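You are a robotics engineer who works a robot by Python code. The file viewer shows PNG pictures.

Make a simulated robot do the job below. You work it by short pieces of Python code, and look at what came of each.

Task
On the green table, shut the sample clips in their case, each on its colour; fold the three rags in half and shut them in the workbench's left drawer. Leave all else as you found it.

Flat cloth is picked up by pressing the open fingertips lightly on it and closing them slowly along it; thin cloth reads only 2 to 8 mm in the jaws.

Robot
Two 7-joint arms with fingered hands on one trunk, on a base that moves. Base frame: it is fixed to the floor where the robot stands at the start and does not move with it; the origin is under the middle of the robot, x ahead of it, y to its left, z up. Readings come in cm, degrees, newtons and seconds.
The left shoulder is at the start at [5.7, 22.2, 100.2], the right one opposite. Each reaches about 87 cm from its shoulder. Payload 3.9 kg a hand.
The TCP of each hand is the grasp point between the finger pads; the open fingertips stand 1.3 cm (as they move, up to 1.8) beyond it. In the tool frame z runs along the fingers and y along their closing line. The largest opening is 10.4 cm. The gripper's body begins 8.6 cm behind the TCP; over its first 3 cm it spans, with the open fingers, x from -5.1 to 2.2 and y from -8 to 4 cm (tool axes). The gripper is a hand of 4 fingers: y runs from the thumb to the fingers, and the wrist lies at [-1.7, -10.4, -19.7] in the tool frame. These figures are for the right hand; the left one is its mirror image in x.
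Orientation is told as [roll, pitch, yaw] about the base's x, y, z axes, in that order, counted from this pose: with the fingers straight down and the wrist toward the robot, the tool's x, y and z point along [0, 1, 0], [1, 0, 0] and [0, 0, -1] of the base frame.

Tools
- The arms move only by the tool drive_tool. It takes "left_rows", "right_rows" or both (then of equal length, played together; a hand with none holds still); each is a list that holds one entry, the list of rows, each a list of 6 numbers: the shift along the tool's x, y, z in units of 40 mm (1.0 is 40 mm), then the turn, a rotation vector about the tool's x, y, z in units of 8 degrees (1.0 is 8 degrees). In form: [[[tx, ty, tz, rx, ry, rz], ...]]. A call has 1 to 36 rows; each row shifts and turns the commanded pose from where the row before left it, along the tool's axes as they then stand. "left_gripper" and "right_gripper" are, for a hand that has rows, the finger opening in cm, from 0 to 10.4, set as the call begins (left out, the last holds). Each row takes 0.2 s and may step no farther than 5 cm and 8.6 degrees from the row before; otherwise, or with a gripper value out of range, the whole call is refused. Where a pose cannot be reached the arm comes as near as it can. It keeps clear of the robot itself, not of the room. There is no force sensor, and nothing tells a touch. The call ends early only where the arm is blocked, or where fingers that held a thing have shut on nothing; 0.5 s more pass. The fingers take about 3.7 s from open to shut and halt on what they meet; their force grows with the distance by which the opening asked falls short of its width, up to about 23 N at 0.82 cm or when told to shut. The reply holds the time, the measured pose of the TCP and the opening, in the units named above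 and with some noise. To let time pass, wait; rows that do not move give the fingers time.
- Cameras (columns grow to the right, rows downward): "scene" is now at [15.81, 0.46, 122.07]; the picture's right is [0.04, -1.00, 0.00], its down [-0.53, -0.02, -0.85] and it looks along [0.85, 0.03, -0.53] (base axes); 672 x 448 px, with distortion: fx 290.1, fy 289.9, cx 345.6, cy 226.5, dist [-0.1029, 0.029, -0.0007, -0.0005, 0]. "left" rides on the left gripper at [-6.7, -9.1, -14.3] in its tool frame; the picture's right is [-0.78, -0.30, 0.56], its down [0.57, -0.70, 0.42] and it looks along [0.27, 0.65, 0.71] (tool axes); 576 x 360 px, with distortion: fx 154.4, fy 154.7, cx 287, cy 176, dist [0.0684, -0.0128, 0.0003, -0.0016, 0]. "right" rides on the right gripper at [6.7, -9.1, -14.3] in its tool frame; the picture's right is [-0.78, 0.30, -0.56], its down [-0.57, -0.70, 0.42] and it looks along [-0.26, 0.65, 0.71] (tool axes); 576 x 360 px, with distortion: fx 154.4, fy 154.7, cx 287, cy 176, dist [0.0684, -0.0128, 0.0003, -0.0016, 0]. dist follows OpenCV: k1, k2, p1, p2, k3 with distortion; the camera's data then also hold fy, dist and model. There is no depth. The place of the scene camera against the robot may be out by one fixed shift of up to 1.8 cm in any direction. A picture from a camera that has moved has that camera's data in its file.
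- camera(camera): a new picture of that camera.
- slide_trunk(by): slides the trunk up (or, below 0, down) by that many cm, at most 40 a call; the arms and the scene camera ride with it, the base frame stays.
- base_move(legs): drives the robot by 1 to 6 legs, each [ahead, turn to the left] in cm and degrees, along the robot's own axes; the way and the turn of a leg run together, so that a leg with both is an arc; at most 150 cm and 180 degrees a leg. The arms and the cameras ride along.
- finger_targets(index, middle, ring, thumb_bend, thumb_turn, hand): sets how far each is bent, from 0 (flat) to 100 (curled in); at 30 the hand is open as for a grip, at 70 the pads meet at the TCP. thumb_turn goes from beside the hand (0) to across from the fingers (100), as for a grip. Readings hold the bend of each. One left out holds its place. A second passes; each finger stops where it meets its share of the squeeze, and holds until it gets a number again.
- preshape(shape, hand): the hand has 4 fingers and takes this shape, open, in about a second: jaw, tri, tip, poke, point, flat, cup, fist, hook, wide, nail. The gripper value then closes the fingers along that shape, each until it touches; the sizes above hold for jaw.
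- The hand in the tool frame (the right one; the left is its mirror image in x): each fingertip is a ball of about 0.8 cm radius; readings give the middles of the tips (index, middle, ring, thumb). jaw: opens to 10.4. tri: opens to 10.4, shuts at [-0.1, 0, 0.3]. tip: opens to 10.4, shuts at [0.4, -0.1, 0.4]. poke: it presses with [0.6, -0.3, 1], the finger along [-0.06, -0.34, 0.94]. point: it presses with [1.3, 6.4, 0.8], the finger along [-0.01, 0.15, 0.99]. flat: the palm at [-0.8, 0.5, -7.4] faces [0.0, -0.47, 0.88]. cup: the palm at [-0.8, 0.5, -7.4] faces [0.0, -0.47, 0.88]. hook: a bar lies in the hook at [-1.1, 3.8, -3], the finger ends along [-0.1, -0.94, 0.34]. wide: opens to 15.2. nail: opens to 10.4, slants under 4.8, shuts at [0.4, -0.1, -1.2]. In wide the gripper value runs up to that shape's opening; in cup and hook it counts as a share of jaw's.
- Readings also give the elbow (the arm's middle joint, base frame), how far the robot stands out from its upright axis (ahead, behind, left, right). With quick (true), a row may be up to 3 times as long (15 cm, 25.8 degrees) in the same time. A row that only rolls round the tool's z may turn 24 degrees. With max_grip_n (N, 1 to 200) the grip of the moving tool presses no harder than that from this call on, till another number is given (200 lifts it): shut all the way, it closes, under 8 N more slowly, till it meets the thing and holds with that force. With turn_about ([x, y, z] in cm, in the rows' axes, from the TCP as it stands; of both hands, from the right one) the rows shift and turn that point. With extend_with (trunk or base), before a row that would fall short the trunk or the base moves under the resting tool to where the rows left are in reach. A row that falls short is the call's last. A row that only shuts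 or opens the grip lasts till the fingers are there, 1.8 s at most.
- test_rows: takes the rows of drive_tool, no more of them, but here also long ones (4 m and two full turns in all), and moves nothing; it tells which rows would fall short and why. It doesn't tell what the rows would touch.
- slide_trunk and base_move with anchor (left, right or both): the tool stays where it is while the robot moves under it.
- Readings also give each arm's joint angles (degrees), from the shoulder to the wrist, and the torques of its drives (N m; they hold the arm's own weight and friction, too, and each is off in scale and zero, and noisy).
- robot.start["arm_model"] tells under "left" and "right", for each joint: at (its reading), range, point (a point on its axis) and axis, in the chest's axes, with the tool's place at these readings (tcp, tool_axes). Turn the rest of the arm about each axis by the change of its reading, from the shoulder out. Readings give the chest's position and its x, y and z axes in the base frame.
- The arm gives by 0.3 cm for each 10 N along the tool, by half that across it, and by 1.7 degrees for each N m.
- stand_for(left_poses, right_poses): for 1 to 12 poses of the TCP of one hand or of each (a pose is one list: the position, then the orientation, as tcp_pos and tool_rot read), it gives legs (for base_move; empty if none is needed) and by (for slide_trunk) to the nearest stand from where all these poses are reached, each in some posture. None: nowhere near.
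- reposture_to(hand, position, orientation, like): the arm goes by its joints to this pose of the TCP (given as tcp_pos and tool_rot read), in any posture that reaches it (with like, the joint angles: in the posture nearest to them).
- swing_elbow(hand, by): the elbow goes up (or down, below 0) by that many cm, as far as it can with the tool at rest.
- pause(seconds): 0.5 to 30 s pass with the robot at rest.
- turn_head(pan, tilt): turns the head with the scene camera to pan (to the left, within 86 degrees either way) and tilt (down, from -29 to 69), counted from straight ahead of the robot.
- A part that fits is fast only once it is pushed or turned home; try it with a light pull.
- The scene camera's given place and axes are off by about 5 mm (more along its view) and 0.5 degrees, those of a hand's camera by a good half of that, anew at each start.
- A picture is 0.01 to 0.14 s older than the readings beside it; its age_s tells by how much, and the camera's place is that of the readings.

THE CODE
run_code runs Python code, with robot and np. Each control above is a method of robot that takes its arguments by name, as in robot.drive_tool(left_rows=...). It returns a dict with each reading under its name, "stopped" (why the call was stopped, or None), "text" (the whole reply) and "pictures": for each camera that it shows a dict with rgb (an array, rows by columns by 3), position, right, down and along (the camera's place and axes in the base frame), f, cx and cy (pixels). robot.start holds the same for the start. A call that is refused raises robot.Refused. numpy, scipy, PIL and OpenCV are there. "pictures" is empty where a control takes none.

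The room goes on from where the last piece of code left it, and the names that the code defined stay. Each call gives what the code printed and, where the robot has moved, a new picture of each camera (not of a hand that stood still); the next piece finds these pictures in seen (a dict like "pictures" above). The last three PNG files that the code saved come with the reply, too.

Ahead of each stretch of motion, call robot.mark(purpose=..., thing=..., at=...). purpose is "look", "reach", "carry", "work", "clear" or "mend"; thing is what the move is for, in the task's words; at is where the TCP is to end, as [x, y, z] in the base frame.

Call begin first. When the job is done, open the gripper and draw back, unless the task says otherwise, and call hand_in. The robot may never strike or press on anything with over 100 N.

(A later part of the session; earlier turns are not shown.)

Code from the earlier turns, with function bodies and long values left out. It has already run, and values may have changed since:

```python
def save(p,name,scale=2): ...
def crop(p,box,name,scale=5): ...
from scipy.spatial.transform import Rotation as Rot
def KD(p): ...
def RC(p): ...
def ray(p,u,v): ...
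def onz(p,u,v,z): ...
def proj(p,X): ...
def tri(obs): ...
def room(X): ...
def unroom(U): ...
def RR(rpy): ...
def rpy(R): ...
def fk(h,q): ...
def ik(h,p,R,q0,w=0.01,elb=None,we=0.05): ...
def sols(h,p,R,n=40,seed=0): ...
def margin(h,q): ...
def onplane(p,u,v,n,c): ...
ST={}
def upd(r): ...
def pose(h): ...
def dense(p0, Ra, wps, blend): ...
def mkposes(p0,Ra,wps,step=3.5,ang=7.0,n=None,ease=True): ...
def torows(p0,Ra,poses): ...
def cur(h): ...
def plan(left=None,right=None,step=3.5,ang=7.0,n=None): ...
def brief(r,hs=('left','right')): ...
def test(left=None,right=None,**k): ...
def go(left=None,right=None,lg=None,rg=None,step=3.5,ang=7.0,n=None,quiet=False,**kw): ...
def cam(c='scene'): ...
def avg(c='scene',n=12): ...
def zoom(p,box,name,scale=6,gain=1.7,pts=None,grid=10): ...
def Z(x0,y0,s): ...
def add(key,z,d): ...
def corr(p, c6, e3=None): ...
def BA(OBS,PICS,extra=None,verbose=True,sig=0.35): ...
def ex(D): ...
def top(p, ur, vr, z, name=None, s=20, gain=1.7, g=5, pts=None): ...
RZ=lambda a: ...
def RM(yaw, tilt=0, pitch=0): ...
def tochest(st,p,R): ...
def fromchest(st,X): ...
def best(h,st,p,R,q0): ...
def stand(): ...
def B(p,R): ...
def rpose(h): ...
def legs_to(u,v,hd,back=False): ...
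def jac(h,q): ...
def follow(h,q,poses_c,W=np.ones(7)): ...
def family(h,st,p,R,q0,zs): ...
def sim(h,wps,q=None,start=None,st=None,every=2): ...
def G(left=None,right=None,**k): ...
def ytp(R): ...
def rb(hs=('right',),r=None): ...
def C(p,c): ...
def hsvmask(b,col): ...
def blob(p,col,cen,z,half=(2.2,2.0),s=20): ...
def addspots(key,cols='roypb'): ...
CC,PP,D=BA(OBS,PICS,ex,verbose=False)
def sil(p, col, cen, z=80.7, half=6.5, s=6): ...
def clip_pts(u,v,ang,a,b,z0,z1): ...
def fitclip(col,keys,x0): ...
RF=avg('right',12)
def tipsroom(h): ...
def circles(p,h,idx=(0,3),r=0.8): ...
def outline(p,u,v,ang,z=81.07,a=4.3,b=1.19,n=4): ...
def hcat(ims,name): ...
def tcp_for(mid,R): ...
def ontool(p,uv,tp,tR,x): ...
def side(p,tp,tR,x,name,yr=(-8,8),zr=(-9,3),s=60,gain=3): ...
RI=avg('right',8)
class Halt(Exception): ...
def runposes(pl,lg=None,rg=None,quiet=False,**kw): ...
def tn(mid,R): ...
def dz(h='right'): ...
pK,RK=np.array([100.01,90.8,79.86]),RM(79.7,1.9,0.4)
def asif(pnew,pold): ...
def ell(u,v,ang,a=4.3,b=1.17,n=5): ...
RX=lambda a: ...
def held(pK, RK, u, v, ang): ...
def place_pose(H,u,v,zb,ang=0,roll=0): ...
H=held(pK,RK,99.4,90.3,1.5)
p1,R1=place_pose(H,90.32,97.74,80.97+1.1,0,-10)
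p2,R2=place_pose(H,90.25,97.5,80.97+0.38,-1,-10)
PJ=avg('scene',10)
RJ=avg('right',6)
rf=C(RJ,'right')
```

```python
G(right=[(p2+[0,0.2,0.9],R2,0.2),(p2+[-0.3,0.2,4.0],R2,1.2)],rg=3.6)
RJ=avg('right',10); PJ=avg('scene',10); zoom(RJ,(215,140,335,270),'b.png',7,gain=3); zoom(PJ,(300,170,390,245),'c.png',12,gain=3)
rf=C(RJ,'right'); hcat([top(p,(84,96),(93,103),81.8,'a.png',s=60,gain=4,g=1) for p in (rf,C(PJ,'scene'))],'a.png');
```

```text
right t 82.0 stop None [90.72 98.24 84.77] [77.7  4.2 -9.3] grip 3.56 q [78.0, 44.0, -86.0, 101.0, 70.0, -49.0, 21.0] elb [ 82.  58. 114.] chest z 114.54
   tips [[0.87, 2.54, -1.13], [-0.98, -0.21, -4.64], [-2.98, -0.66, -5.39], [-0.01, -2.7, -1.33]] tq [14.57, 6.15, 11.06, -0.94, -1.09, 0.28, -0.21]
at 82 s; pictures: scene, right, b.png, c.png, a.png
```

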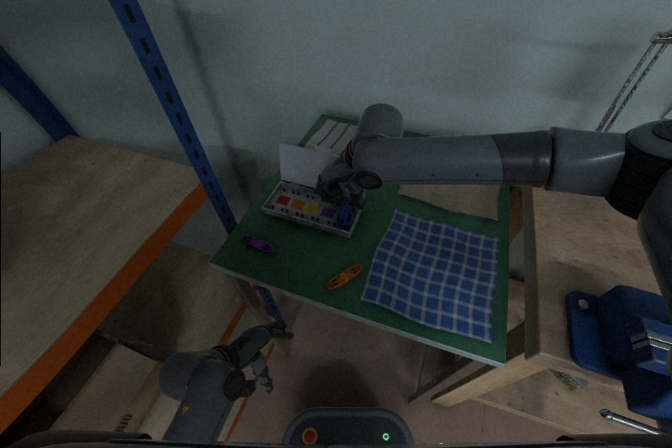

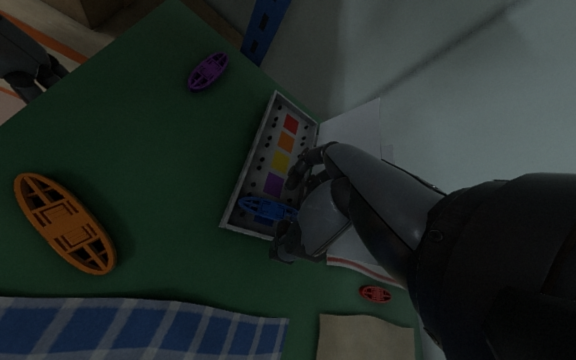

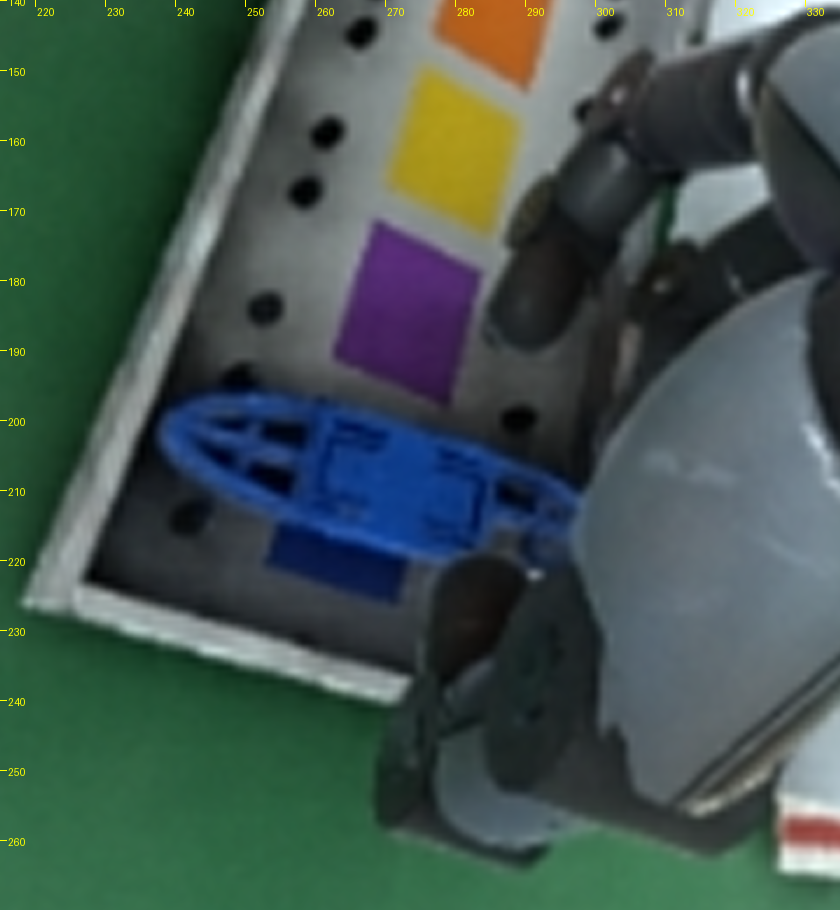

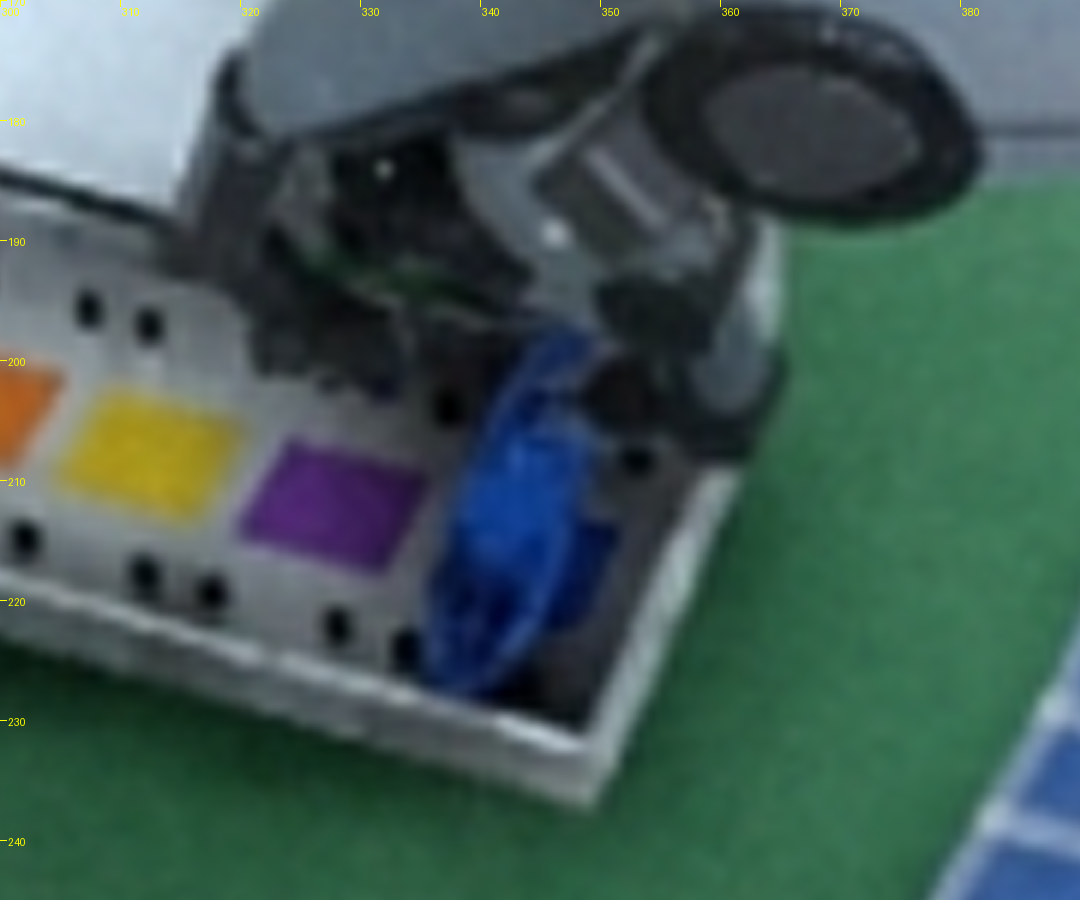

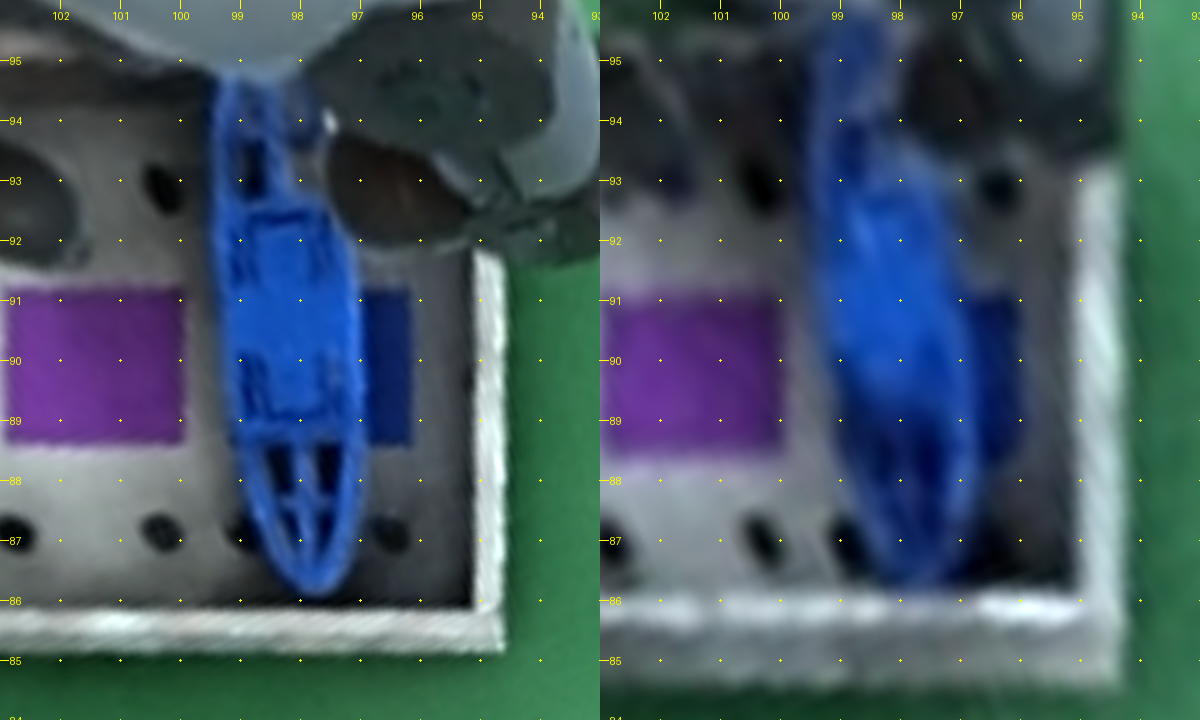

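```python
robot.mark(purpose="mend", thing="blue sample clip", at=unroom([92.7,97.3,81.9]).tolist())
IDX=np.array(ST['right_fingertips'][0])
def ti(p,R): return np.array(p,float)-R@IDX
R5=RM(80,6,-10)
G(right=[(ti([91.9,101.0,83.6],R5),R5,1.0),(ti([91.9,100.8,82.6],R5),R5,0.4),(ti([91.9,99.55,82.6],R5),R5,0.25)],ang=2)
print('dev',dz(),tipsroom('right')[[0,3]])
def look2(ur=(84,96),vr=(93,103),z=81.8,gain=4,s=60):
    global RJ,PJ
    RJ=avg('right',8); PJ=avg('scene',8)
    hcat([top(p,ur,vr,z,'a.png',s=s,gain=gain,g=1) for p in (C(RJ,'right'),C(PJ,'scene'))],'a.png')
look2(); zoom(RJ,(215,140,335,270),'b.png',7,gain=3)
```

```text
right t 84.4 stop None [92.34 96.93 82.01] [ 80.    6.3 -10.2] grip 3.56 q [76.0, 44.0, -87.0, 98.0, 68.0, -47.0, 16.0] elb [ 82.  57. 113.] chest z 114.54
   tips [[0.87, 2.54, -1.13], [-0.98, -0.21, -4.64], [-2.98, -0.66, -5.39], [-0.01, -2.7, -1.33]] tq [13.8, 8.76, 10.11, -1.42, -1.34, 0.05, -0.15]
dev [-0.01  0.2  -0.01] [[91.88 99.75 82.57]
 [91.74 94.58 83.79]]
at 85 s; pictures: scene, right, a.png, b.png
```

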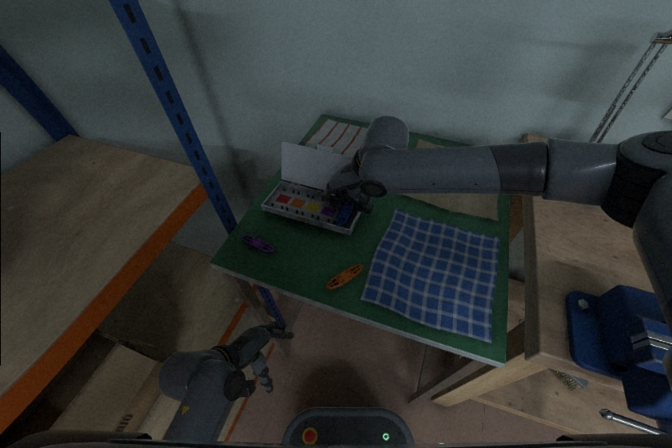

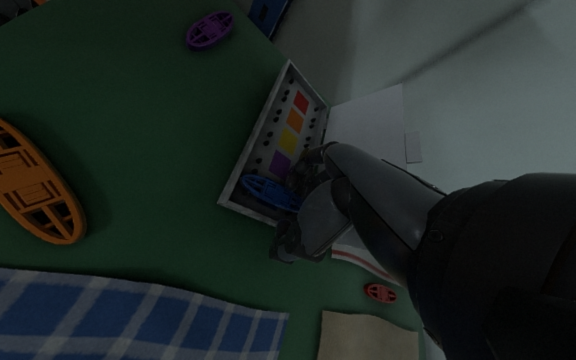

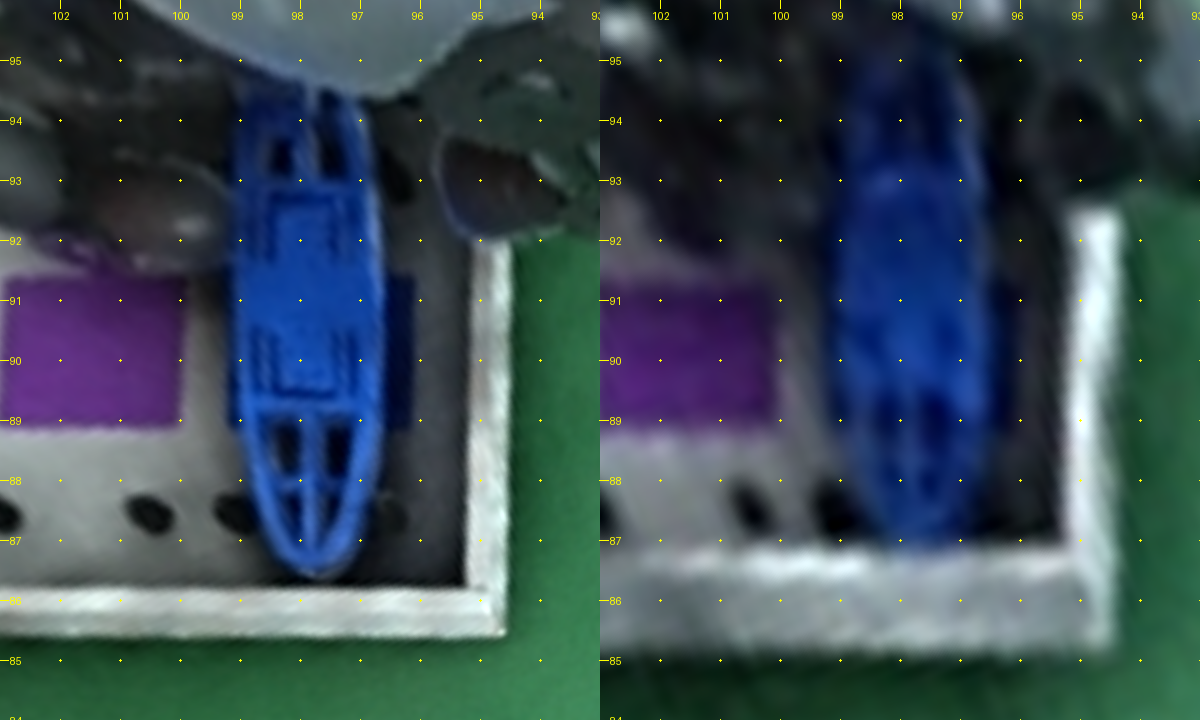

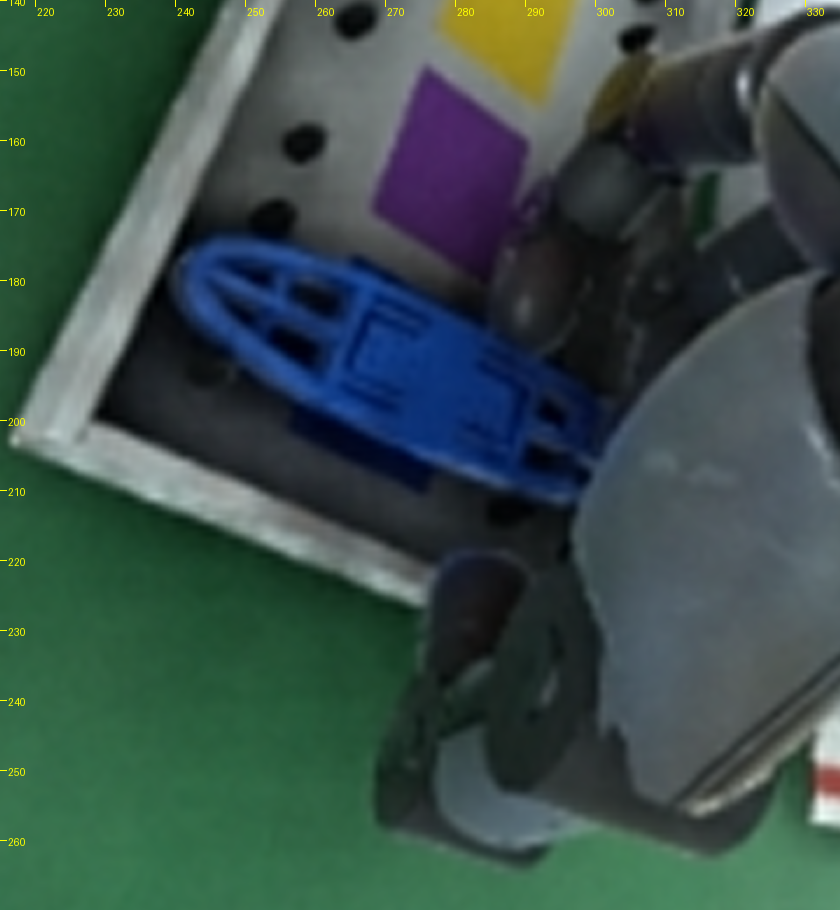

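```python
robot.mark(purpose="clear", thing="blue sample clip", at=unroom([87.5,100,86]).tolist())
G(right=[(ti([90.6,100.3,83.2],R5),R5,0.5),(ti([87.0,103.0,86.5],R5),R5,1.5)],ang=2)
look2(ur=(83,98),vr=(92,104),s=55); zoom(RJ,(215,140,335,270),'b.png',7,gain=3); zoom(PJ,(250,130,390,250),'c.png',8,gain=2.5)
```

```text
right t 86.6 stop None [ 87.58 100.34  85.82] [ 79.8   6.1 -10.2] grip 3.56 q [80.0, 41.0, -86.0, 104.0, 66.0, -52.0, 26.0] elb [ 82.  59. 114.] chest z 114.67
   tips [[0.87, 2.54, -1.13], [-0.98, -0.21, -4.64], [-2.98, -0.66, -5.39], [-0.01, -2.7, -1.33]] tq [13.83, 6.17, 10.91, -0.31, -1.27, 0.34, -0.14]
at 87 s; pictures: scene, right, a.png, b.png, c.png
```

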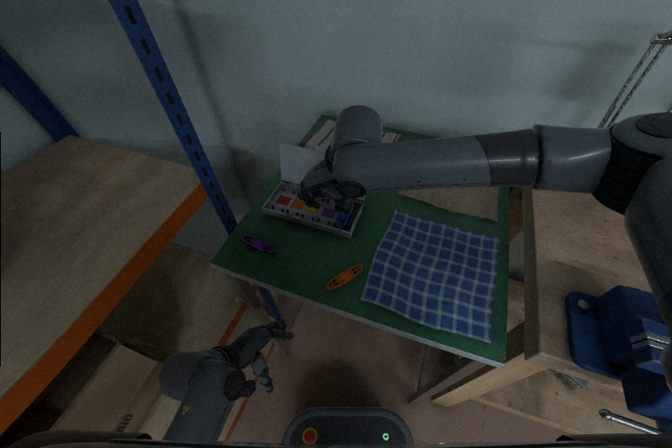

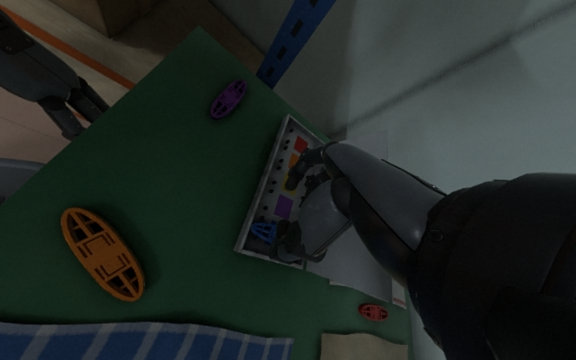

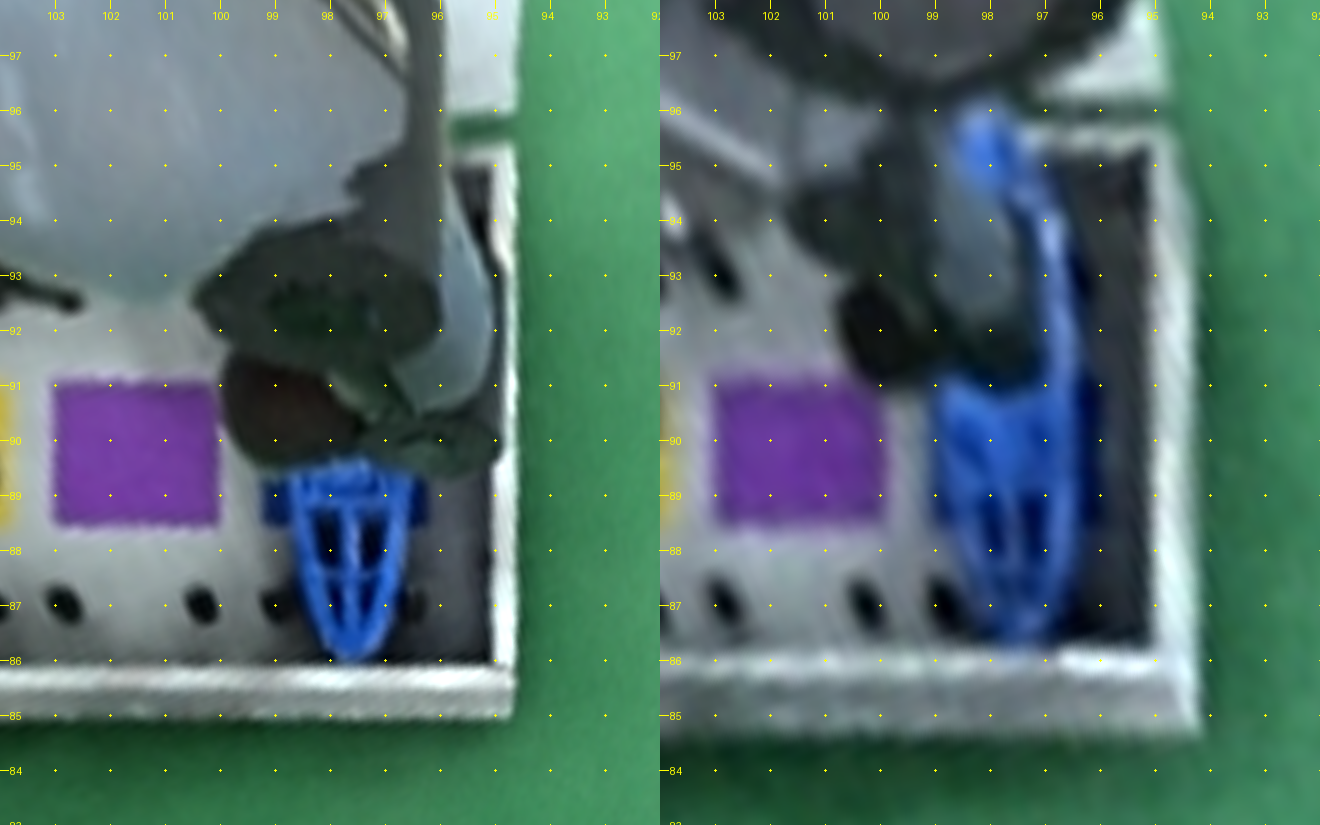

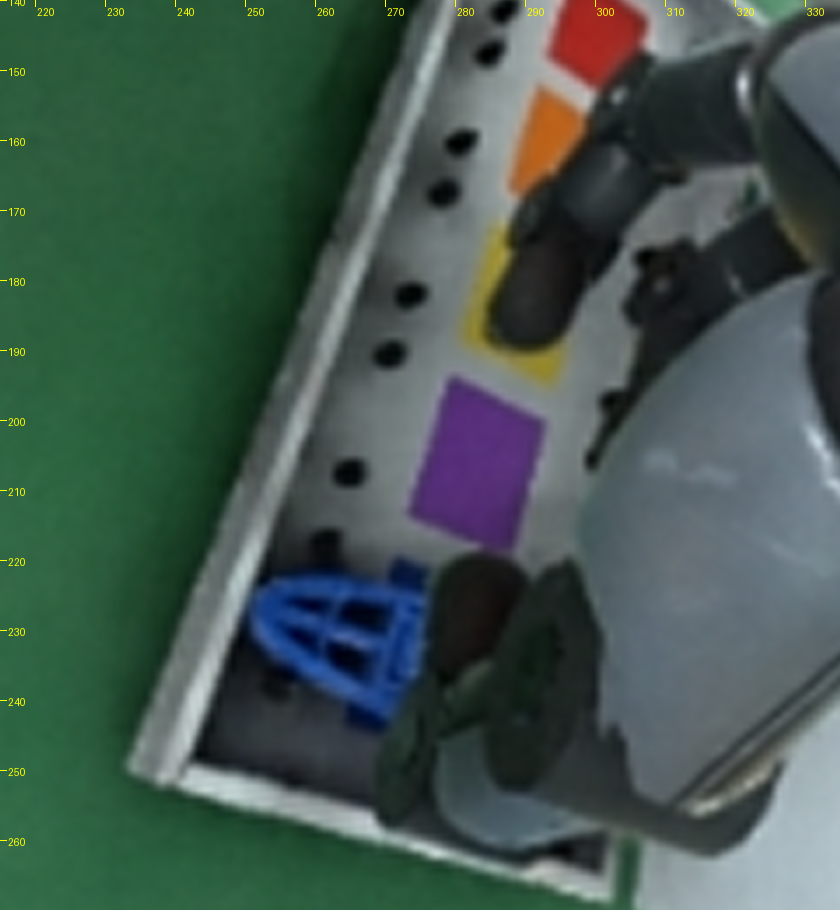

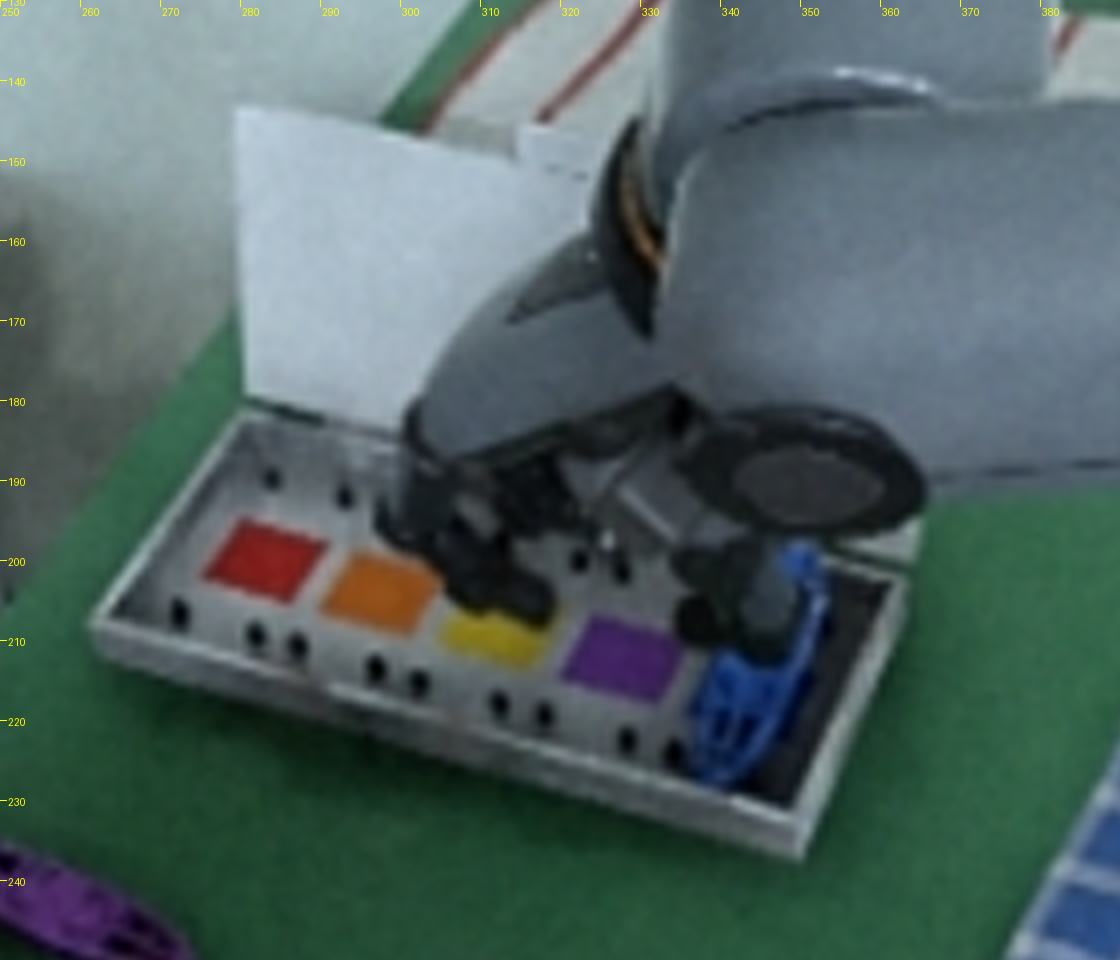

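```python
robot.mark(purpose="mend", thing="blue sample clip", at=unroom([90.3,95.7,82.3]).tolist())
R5=RM(80,10,-10)
G(right=[(ti([90.5,98.3,84.2],R5),R5,1.5),(ti([90.5,98.3,83.4],R5),R5,0.3),(ti([90.05,98.3,83.15],R5),R5,0.15),(ti([89.9,98.3,82.8],R5),R5,0.15)],ang=2)
print('dev',dz(),tipsroom('right')[[0,3]])
look2(ur=(83,98),vr=(92,104),s=55); zoom(RJ,(215,140,335,270),'b.png',7,gain=3)
```

```text
right t 90.1 stop None [90.46 95.73 82.35] [79.7 10.1 -9.9] grip 3.56 q [76.0, 47.0, -90.0, 106.0, 58.0, -48.0, 25.0] elb [ 82.  56. 113.] chest z 114.72
   tips [[0.91, 2.34, -1.23], [-0.98, -0.21, -4.64], [-2.98, -0.66, -5.39], [-0.01, -2.7, -1.33]] tq [11.5, 7.28, 8.6, -0.32, -1.06, -0.05, -0.22]
dev [0.07 0.26 0.06] [[89.88 98.4  82.99]
 [89.73 93.39 84.1 ]]
at 90 s; pictures: scene, right, a.png, b.png
```

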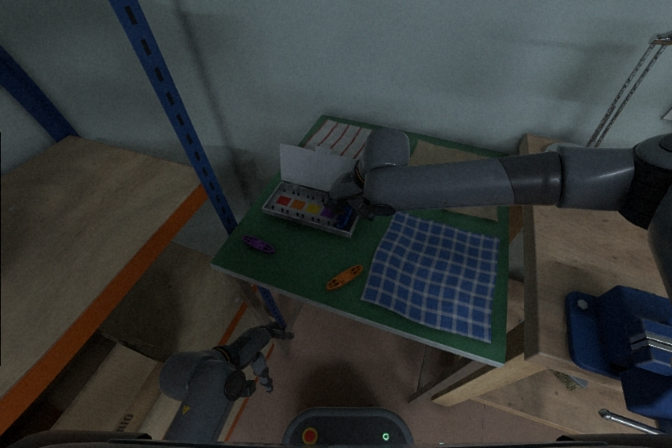

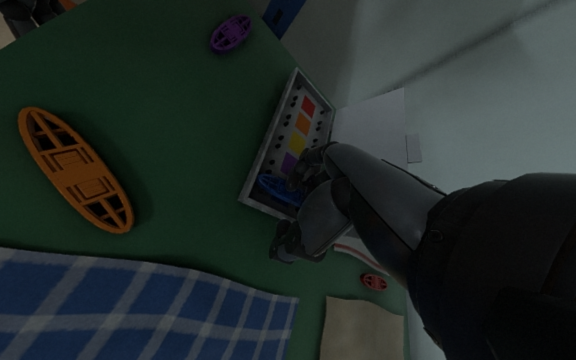

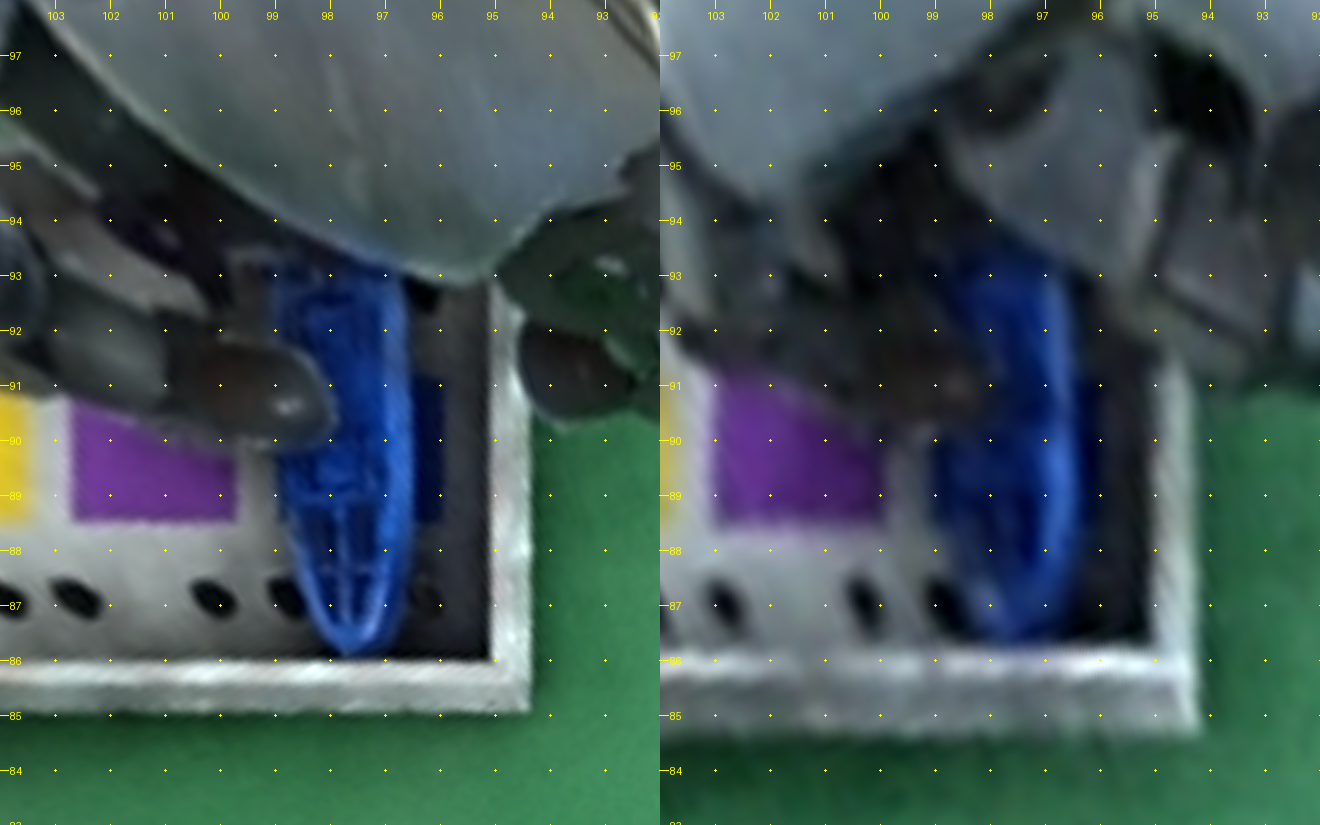

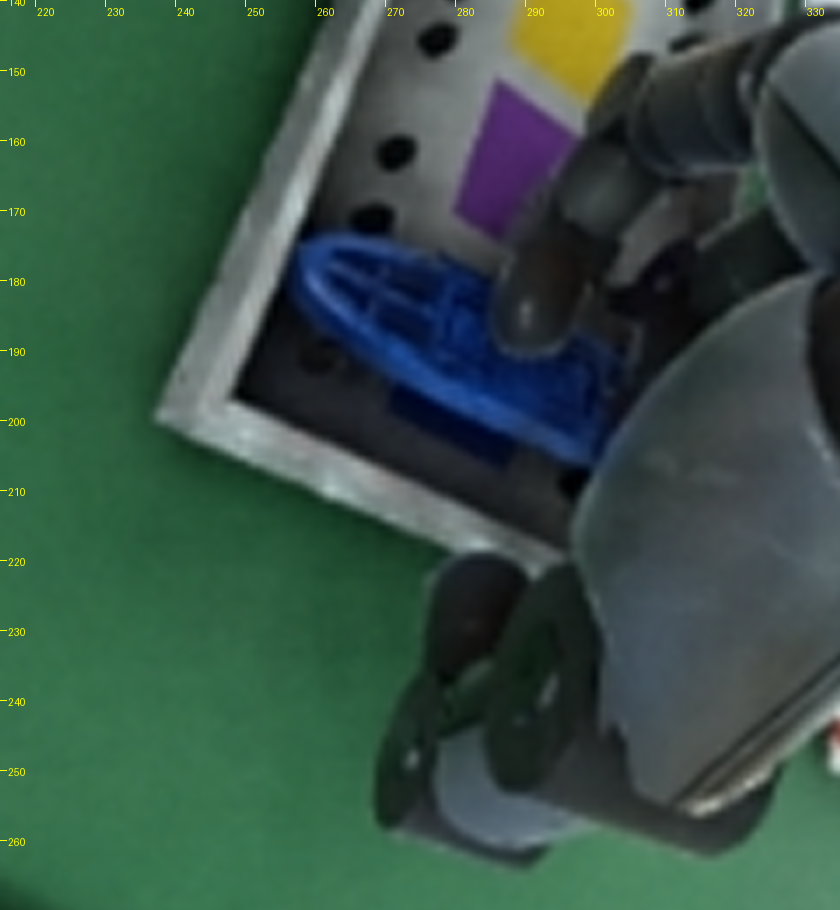

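```python
views=[PP['RD'],PP['RE'],C(RF,'right'),C(RI,'right'),C(RJ,'right')]
hcat([top(p,(84,97.5),(93.5,103),82.3,'a.png',s=42,gain=3.2,g=1) for p in views[:2]+views[3:4]],'a.png')
def prof(p,z,v0,v1,ur=(84,98),s=20):
    b=top(p,ur,(v0,v1),z,None,s); return ur[1]-np.arange(b.shape[0])/s,b.mean((1,2))
import matplotlib; matplotlib.use('Agg'); import matplotlib.pyplot as plt
fig,ax=plt.subplots(2,1,figsize=(14,9))
for n,p in (('RD',PP['RD']),('RE',PP['RE']),('RC',PP['RC']),('PC',PP['PC']),('RI',C(RI,'right'))):
    ax[0].plot(*prof(p,82.3,103.6,104.1),label=n); ax[1].plot(*prof(p,82.3,95.8,96.2),label=n)
for a in ax: a.legend(); a.set_xticks(np.arange(84,98,0.5)); a.grid()
plt.tight_layout(); plt.savefig('b.png'); plt.close()
zoom(RI,(175,15,350,175),'c.png',7,gain=3)
```

```text
Traceback (most recent call last):
  File "code54", line 6, in <module>
    import matplotlib; matplotlib.use('Agg'); import matplotlib.pyplot as plt
    ^^^^^^^^^^^^^^^^^
ModuleNotFoundError: No module named 'matplotlib'
at 90 s; pictures: a.png
```

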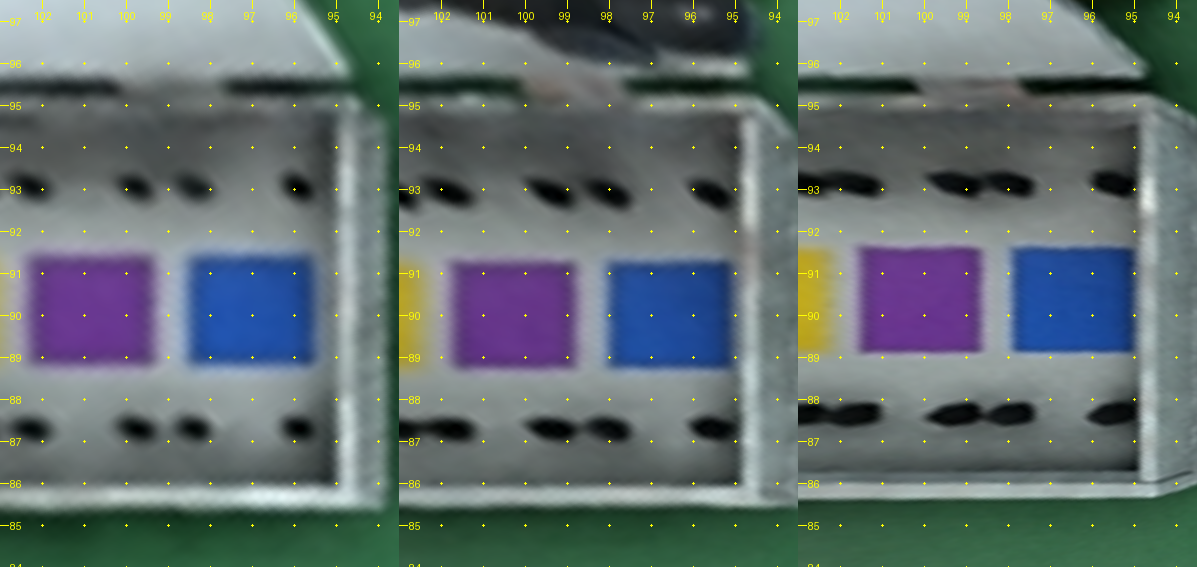

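```python
robot.mark(purpose="mend", thing="blue sample clip", at=unroom([90.8,98.1,81.2]).tolist())
Rr=RM(78.5,9,-9)
G(right=[(ti([90.0,98.5,83.8],R5),R5,0.5),(tn([90.4,98.0,84.0],Rr),Rr,0.9),(tn([90.4,97.9,82.6],Rr),Rr,0.35)],rg=2.9,ang=2)
print('dev',dz(),tipsroom('right')[[0,3]])
look2(ur=(83,98),vr=(92,104),s=55,z=82.3); zoom(RJ,(215,140,335,270),'b.png',7,gain=3)
```

```text
right t 92.7 stop None [91.06 97.82 81.24] [78.4  9.4 -9.1] grip 2.94 q [75.0, 43.0, -89.0, 101.0, 58.0, -47.0, 25.0] elb [ 82.  58. 112.] chest z 114.72
   tips [[0.87, 2.06, -1.18], [-0.98, -0.21, -4.64], [-2.98, -0.66, -5.39], [0.01, -2.32, -1.23]] tq [13.77, 5.92, 10.48, -0.2, -1.38, 0.39, -0.12]
dev [ 0.09  0.14 -0.19] [[ 90.53 100.19  81.93]
 [ 90.38  95.82  82.8 ]]
at 93 s; pictures: scene, right, a.png, b.png
```

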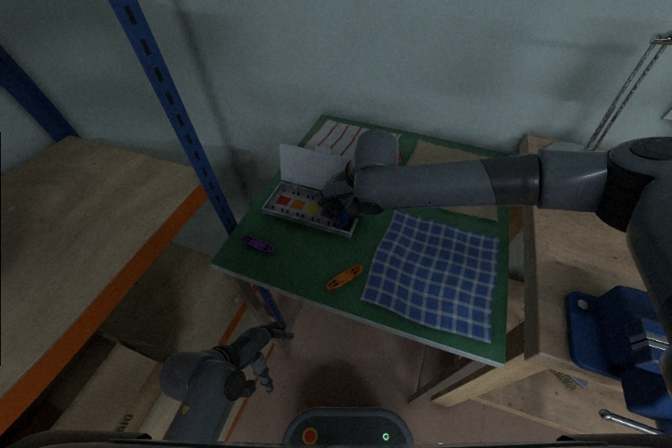

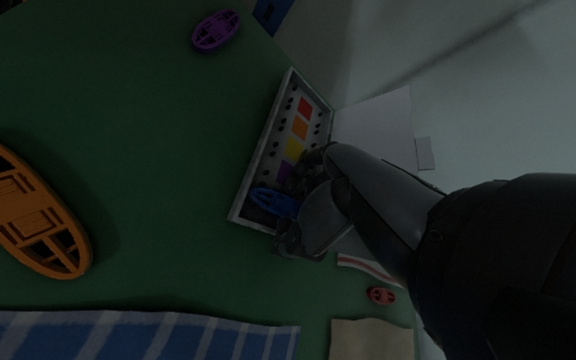

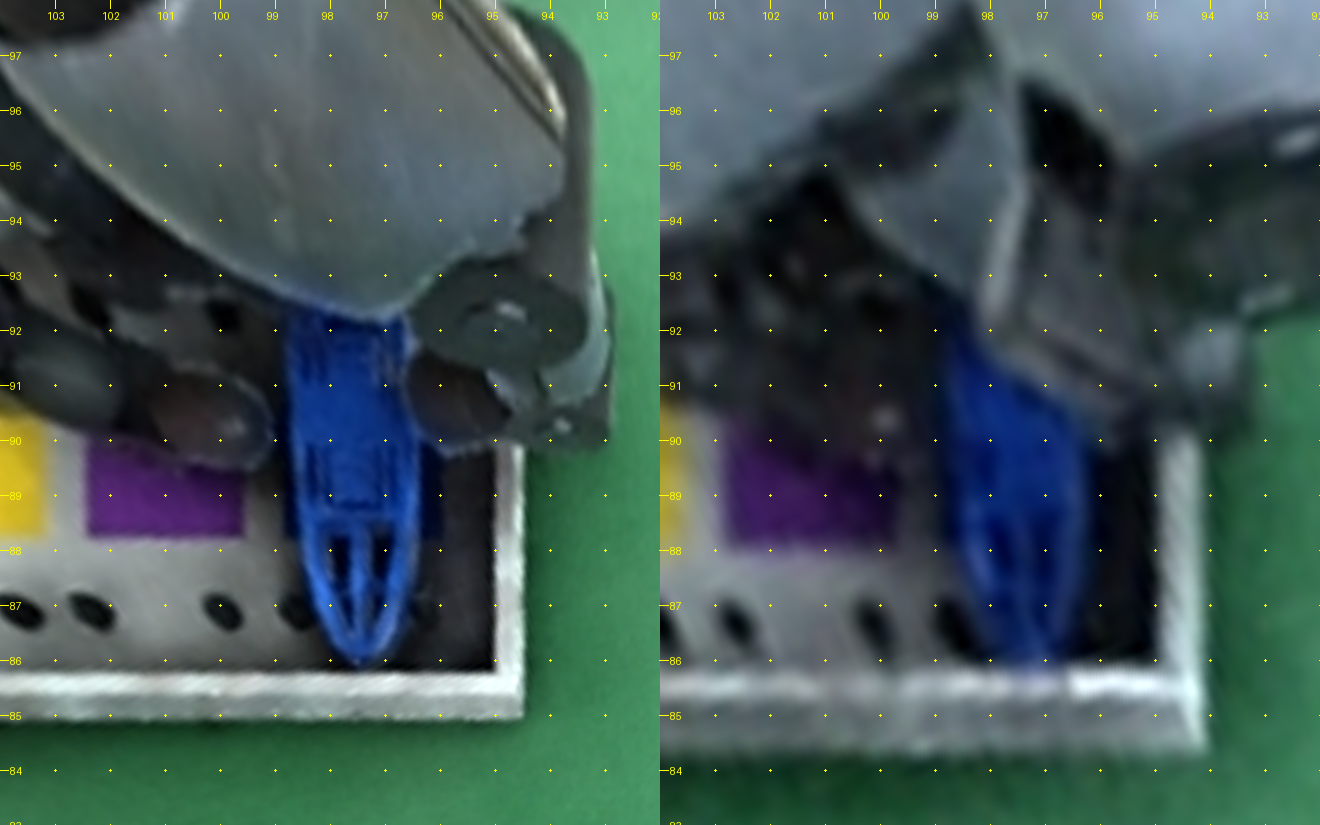

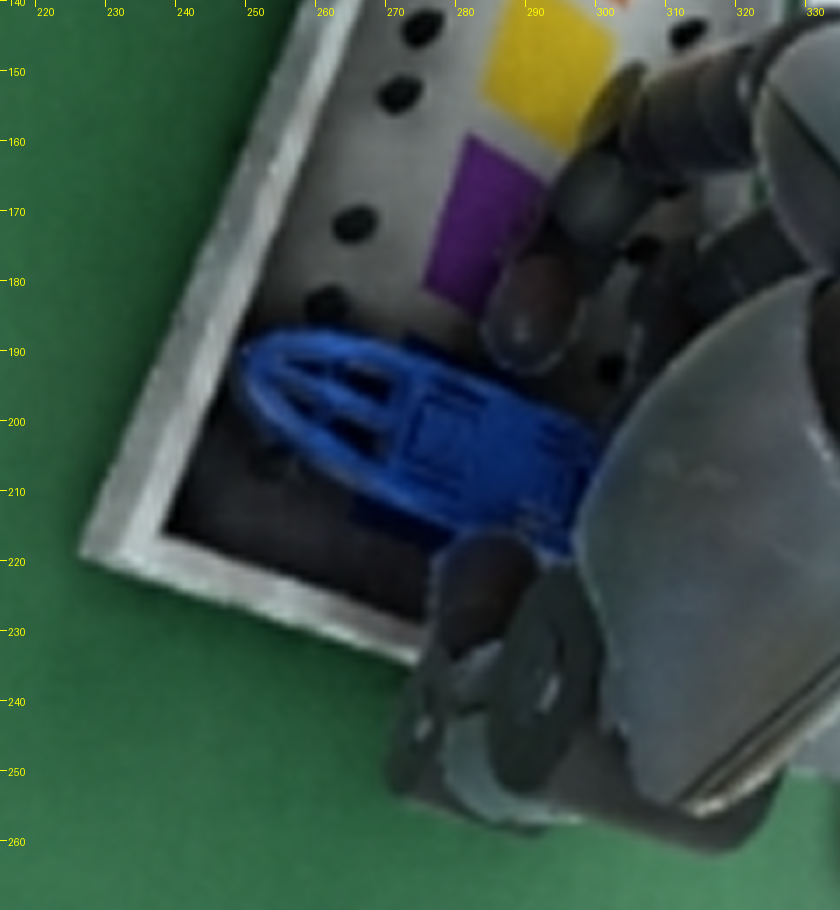

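```python
G(right=[(tn([90.4,97.75,82.6],Rr),Rr,0.35)],rg=0,max_grip_n=3)
G(right=[(tn([89.95,97.75,82.55],Rr),Rr,0.15)])
print('dev',dz(),tipsroom('right')[[0,3]])
look2(ur=(83,98),vr=(92,104),s=55,z=82.3); zoom(RJ,(215,140,335,270),'b.png',7,gain=3)
```

```text
right t 93.3 stop None [91.03 97.64 81.27] [78.4  9.4 -9.1] grip 2.21 q [75.0, 43.0, -89.0, 101.0, 58.0, -47.0, 26.0] elb [ 82.  58. 112.] chest z 114.72
   tips [[0.88, 1.56, -1.11], [-0.98, -0.21, -4.64], [-2.98, -0.66, -5.39], [-0.01, -1.84, -1.27]] tq [13.94, 6.68, 10.57, -0.34, -1.14, 0.23, -0.19]
right t 94.5 stop None [90.66 97.7  81.31] [78.4  9.4 -9. ] grip 1.67 q [75.0, 43.0, -89.0, 102.0, 58.0, -47.0, 26.0] elb [ 82.  58. 112.] chest z 114.72
   tips [[0.81, 1.33, -1.13], [-1.14, -0.33, -5.25], [-3.05, -0.65, -5.87], [0.11, -1.78, -1.27]] tq [12.47, 5.38, 9.1, 0.32, -0.8, 0.02, -0.13]
dev [ 0.14  0.17 -0.07] [[90.03 99.35 82.07]
 [89.99 96.24 82.8 ]]
at 94 s; pictures: scene, right, a.png, b.png
```

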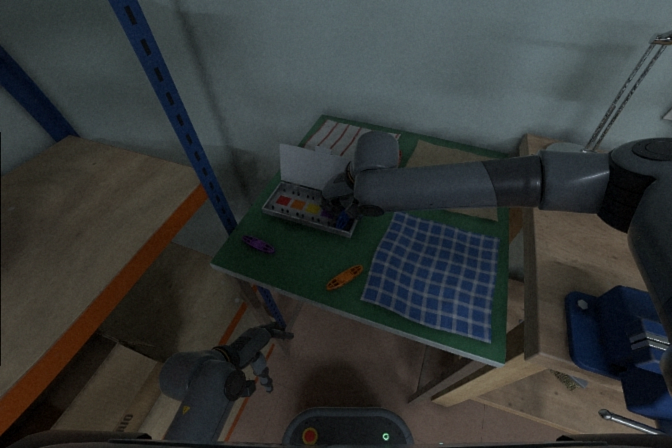

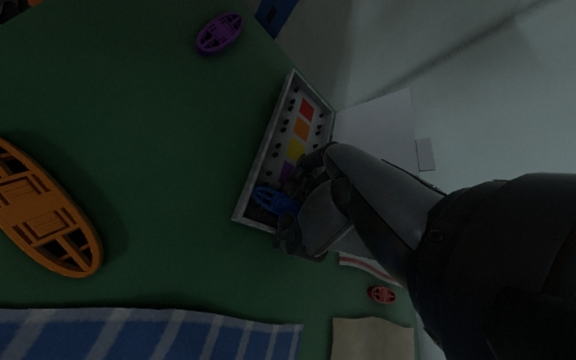

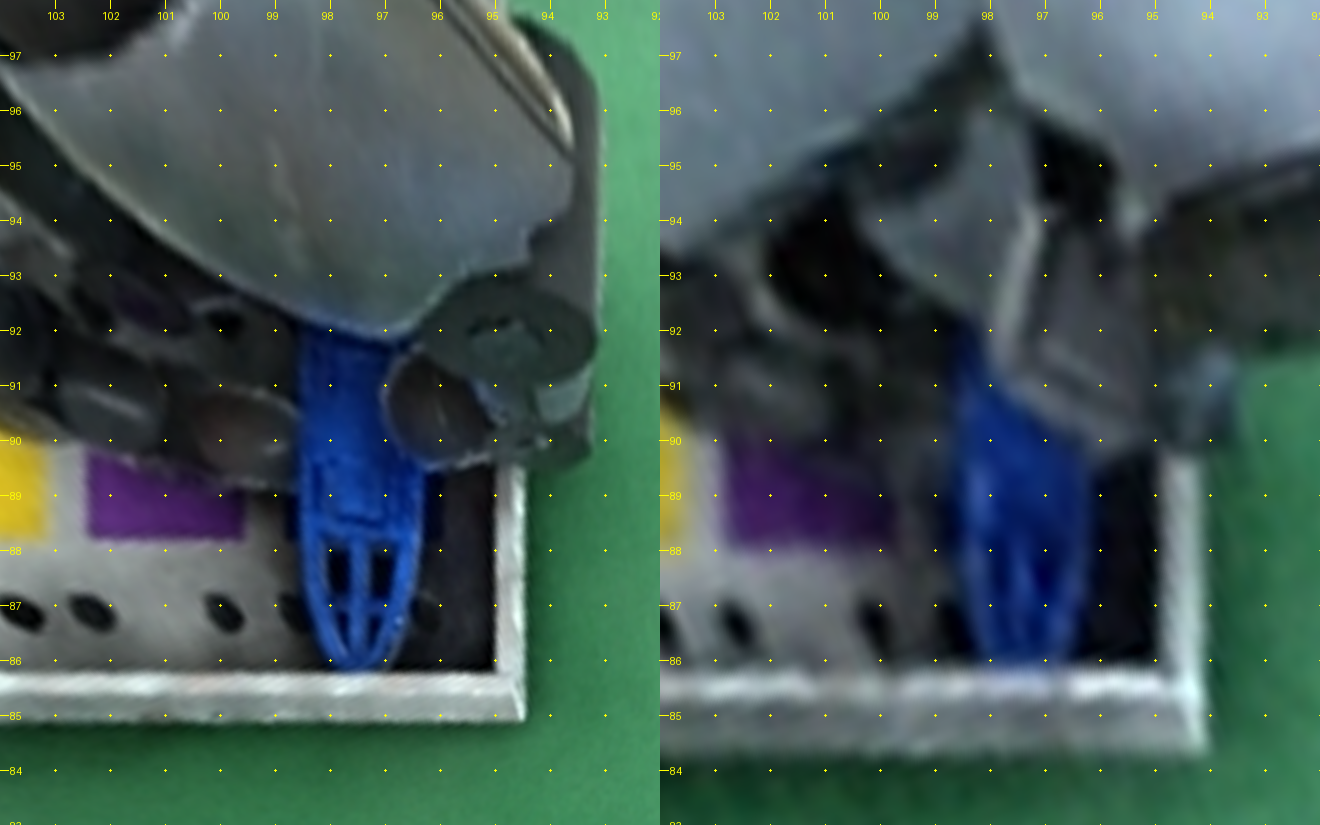

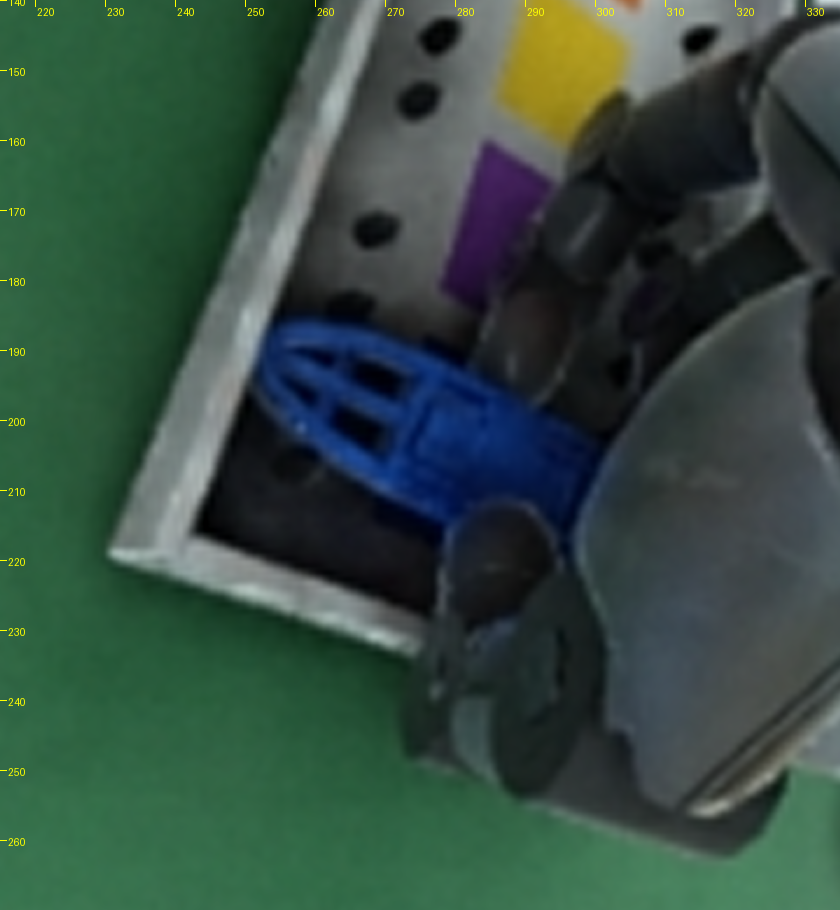

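```python
G(right=[(tn([89.95,97.97,82.55],Rr),Rr,0.25)])
robot.mark(purpose="clear", thing="blue sample clip", at=unroom([89,98,85]).tolist())
G(right=[(tn([89.95,98.05,82.75],Rr),Rr,0.1),(tn([89.95,98.05,83.2],Rr),Rr,0.2),(tn([89.9,98.0,86.0],Rr),Rr,1.2)],rg=3.3,max_grip_n=200)
look2(ur=(83,98),vr=(92,104),s=55,z=81.8); zoom(RJ,(215,140,335,270),'b.png',7,gain=3)
```

```text
right t 95.0 stop None [90.63 97.92 81.12] [78.4  9.4 -9.2] grip 1.59 q [74.0, 43.0, -89.0, 101.0, 58.0, -48.0, 26.0] elb [ 82.  58. 112.] chest z 114.71
   tips [[0.81, 1.33, -1.13], [-1.14, -0.33, -5.25], [-3.05, -0.65, -5.87], [-0.06, -1.91, -1.24]] tq [13.59, 6.27, 10.37, 0.09, -1.33, 0.36, -0.15]
right t 98.1 stop None [90.52 97.98 84.69] [78.4  9.4 -9.1] grip 3.4 q [79.0, 45.0, -88.0, 104.0, 62.0, -50.0, 26.0] elb [ 82.  58. 114.] chest z 114.54
   tips [[0.82, 2.32, -1.17], [-1.09, -0.3, -4.62], [-2.95, -0.63, -5.34], [0.02, -2.6, -1.22]] tq [14.3, 6.63, 10.87, -0.62, -1.25, 0.26, -0.18]
at 98 s; pictures: scene, right, a.png, b.png
```

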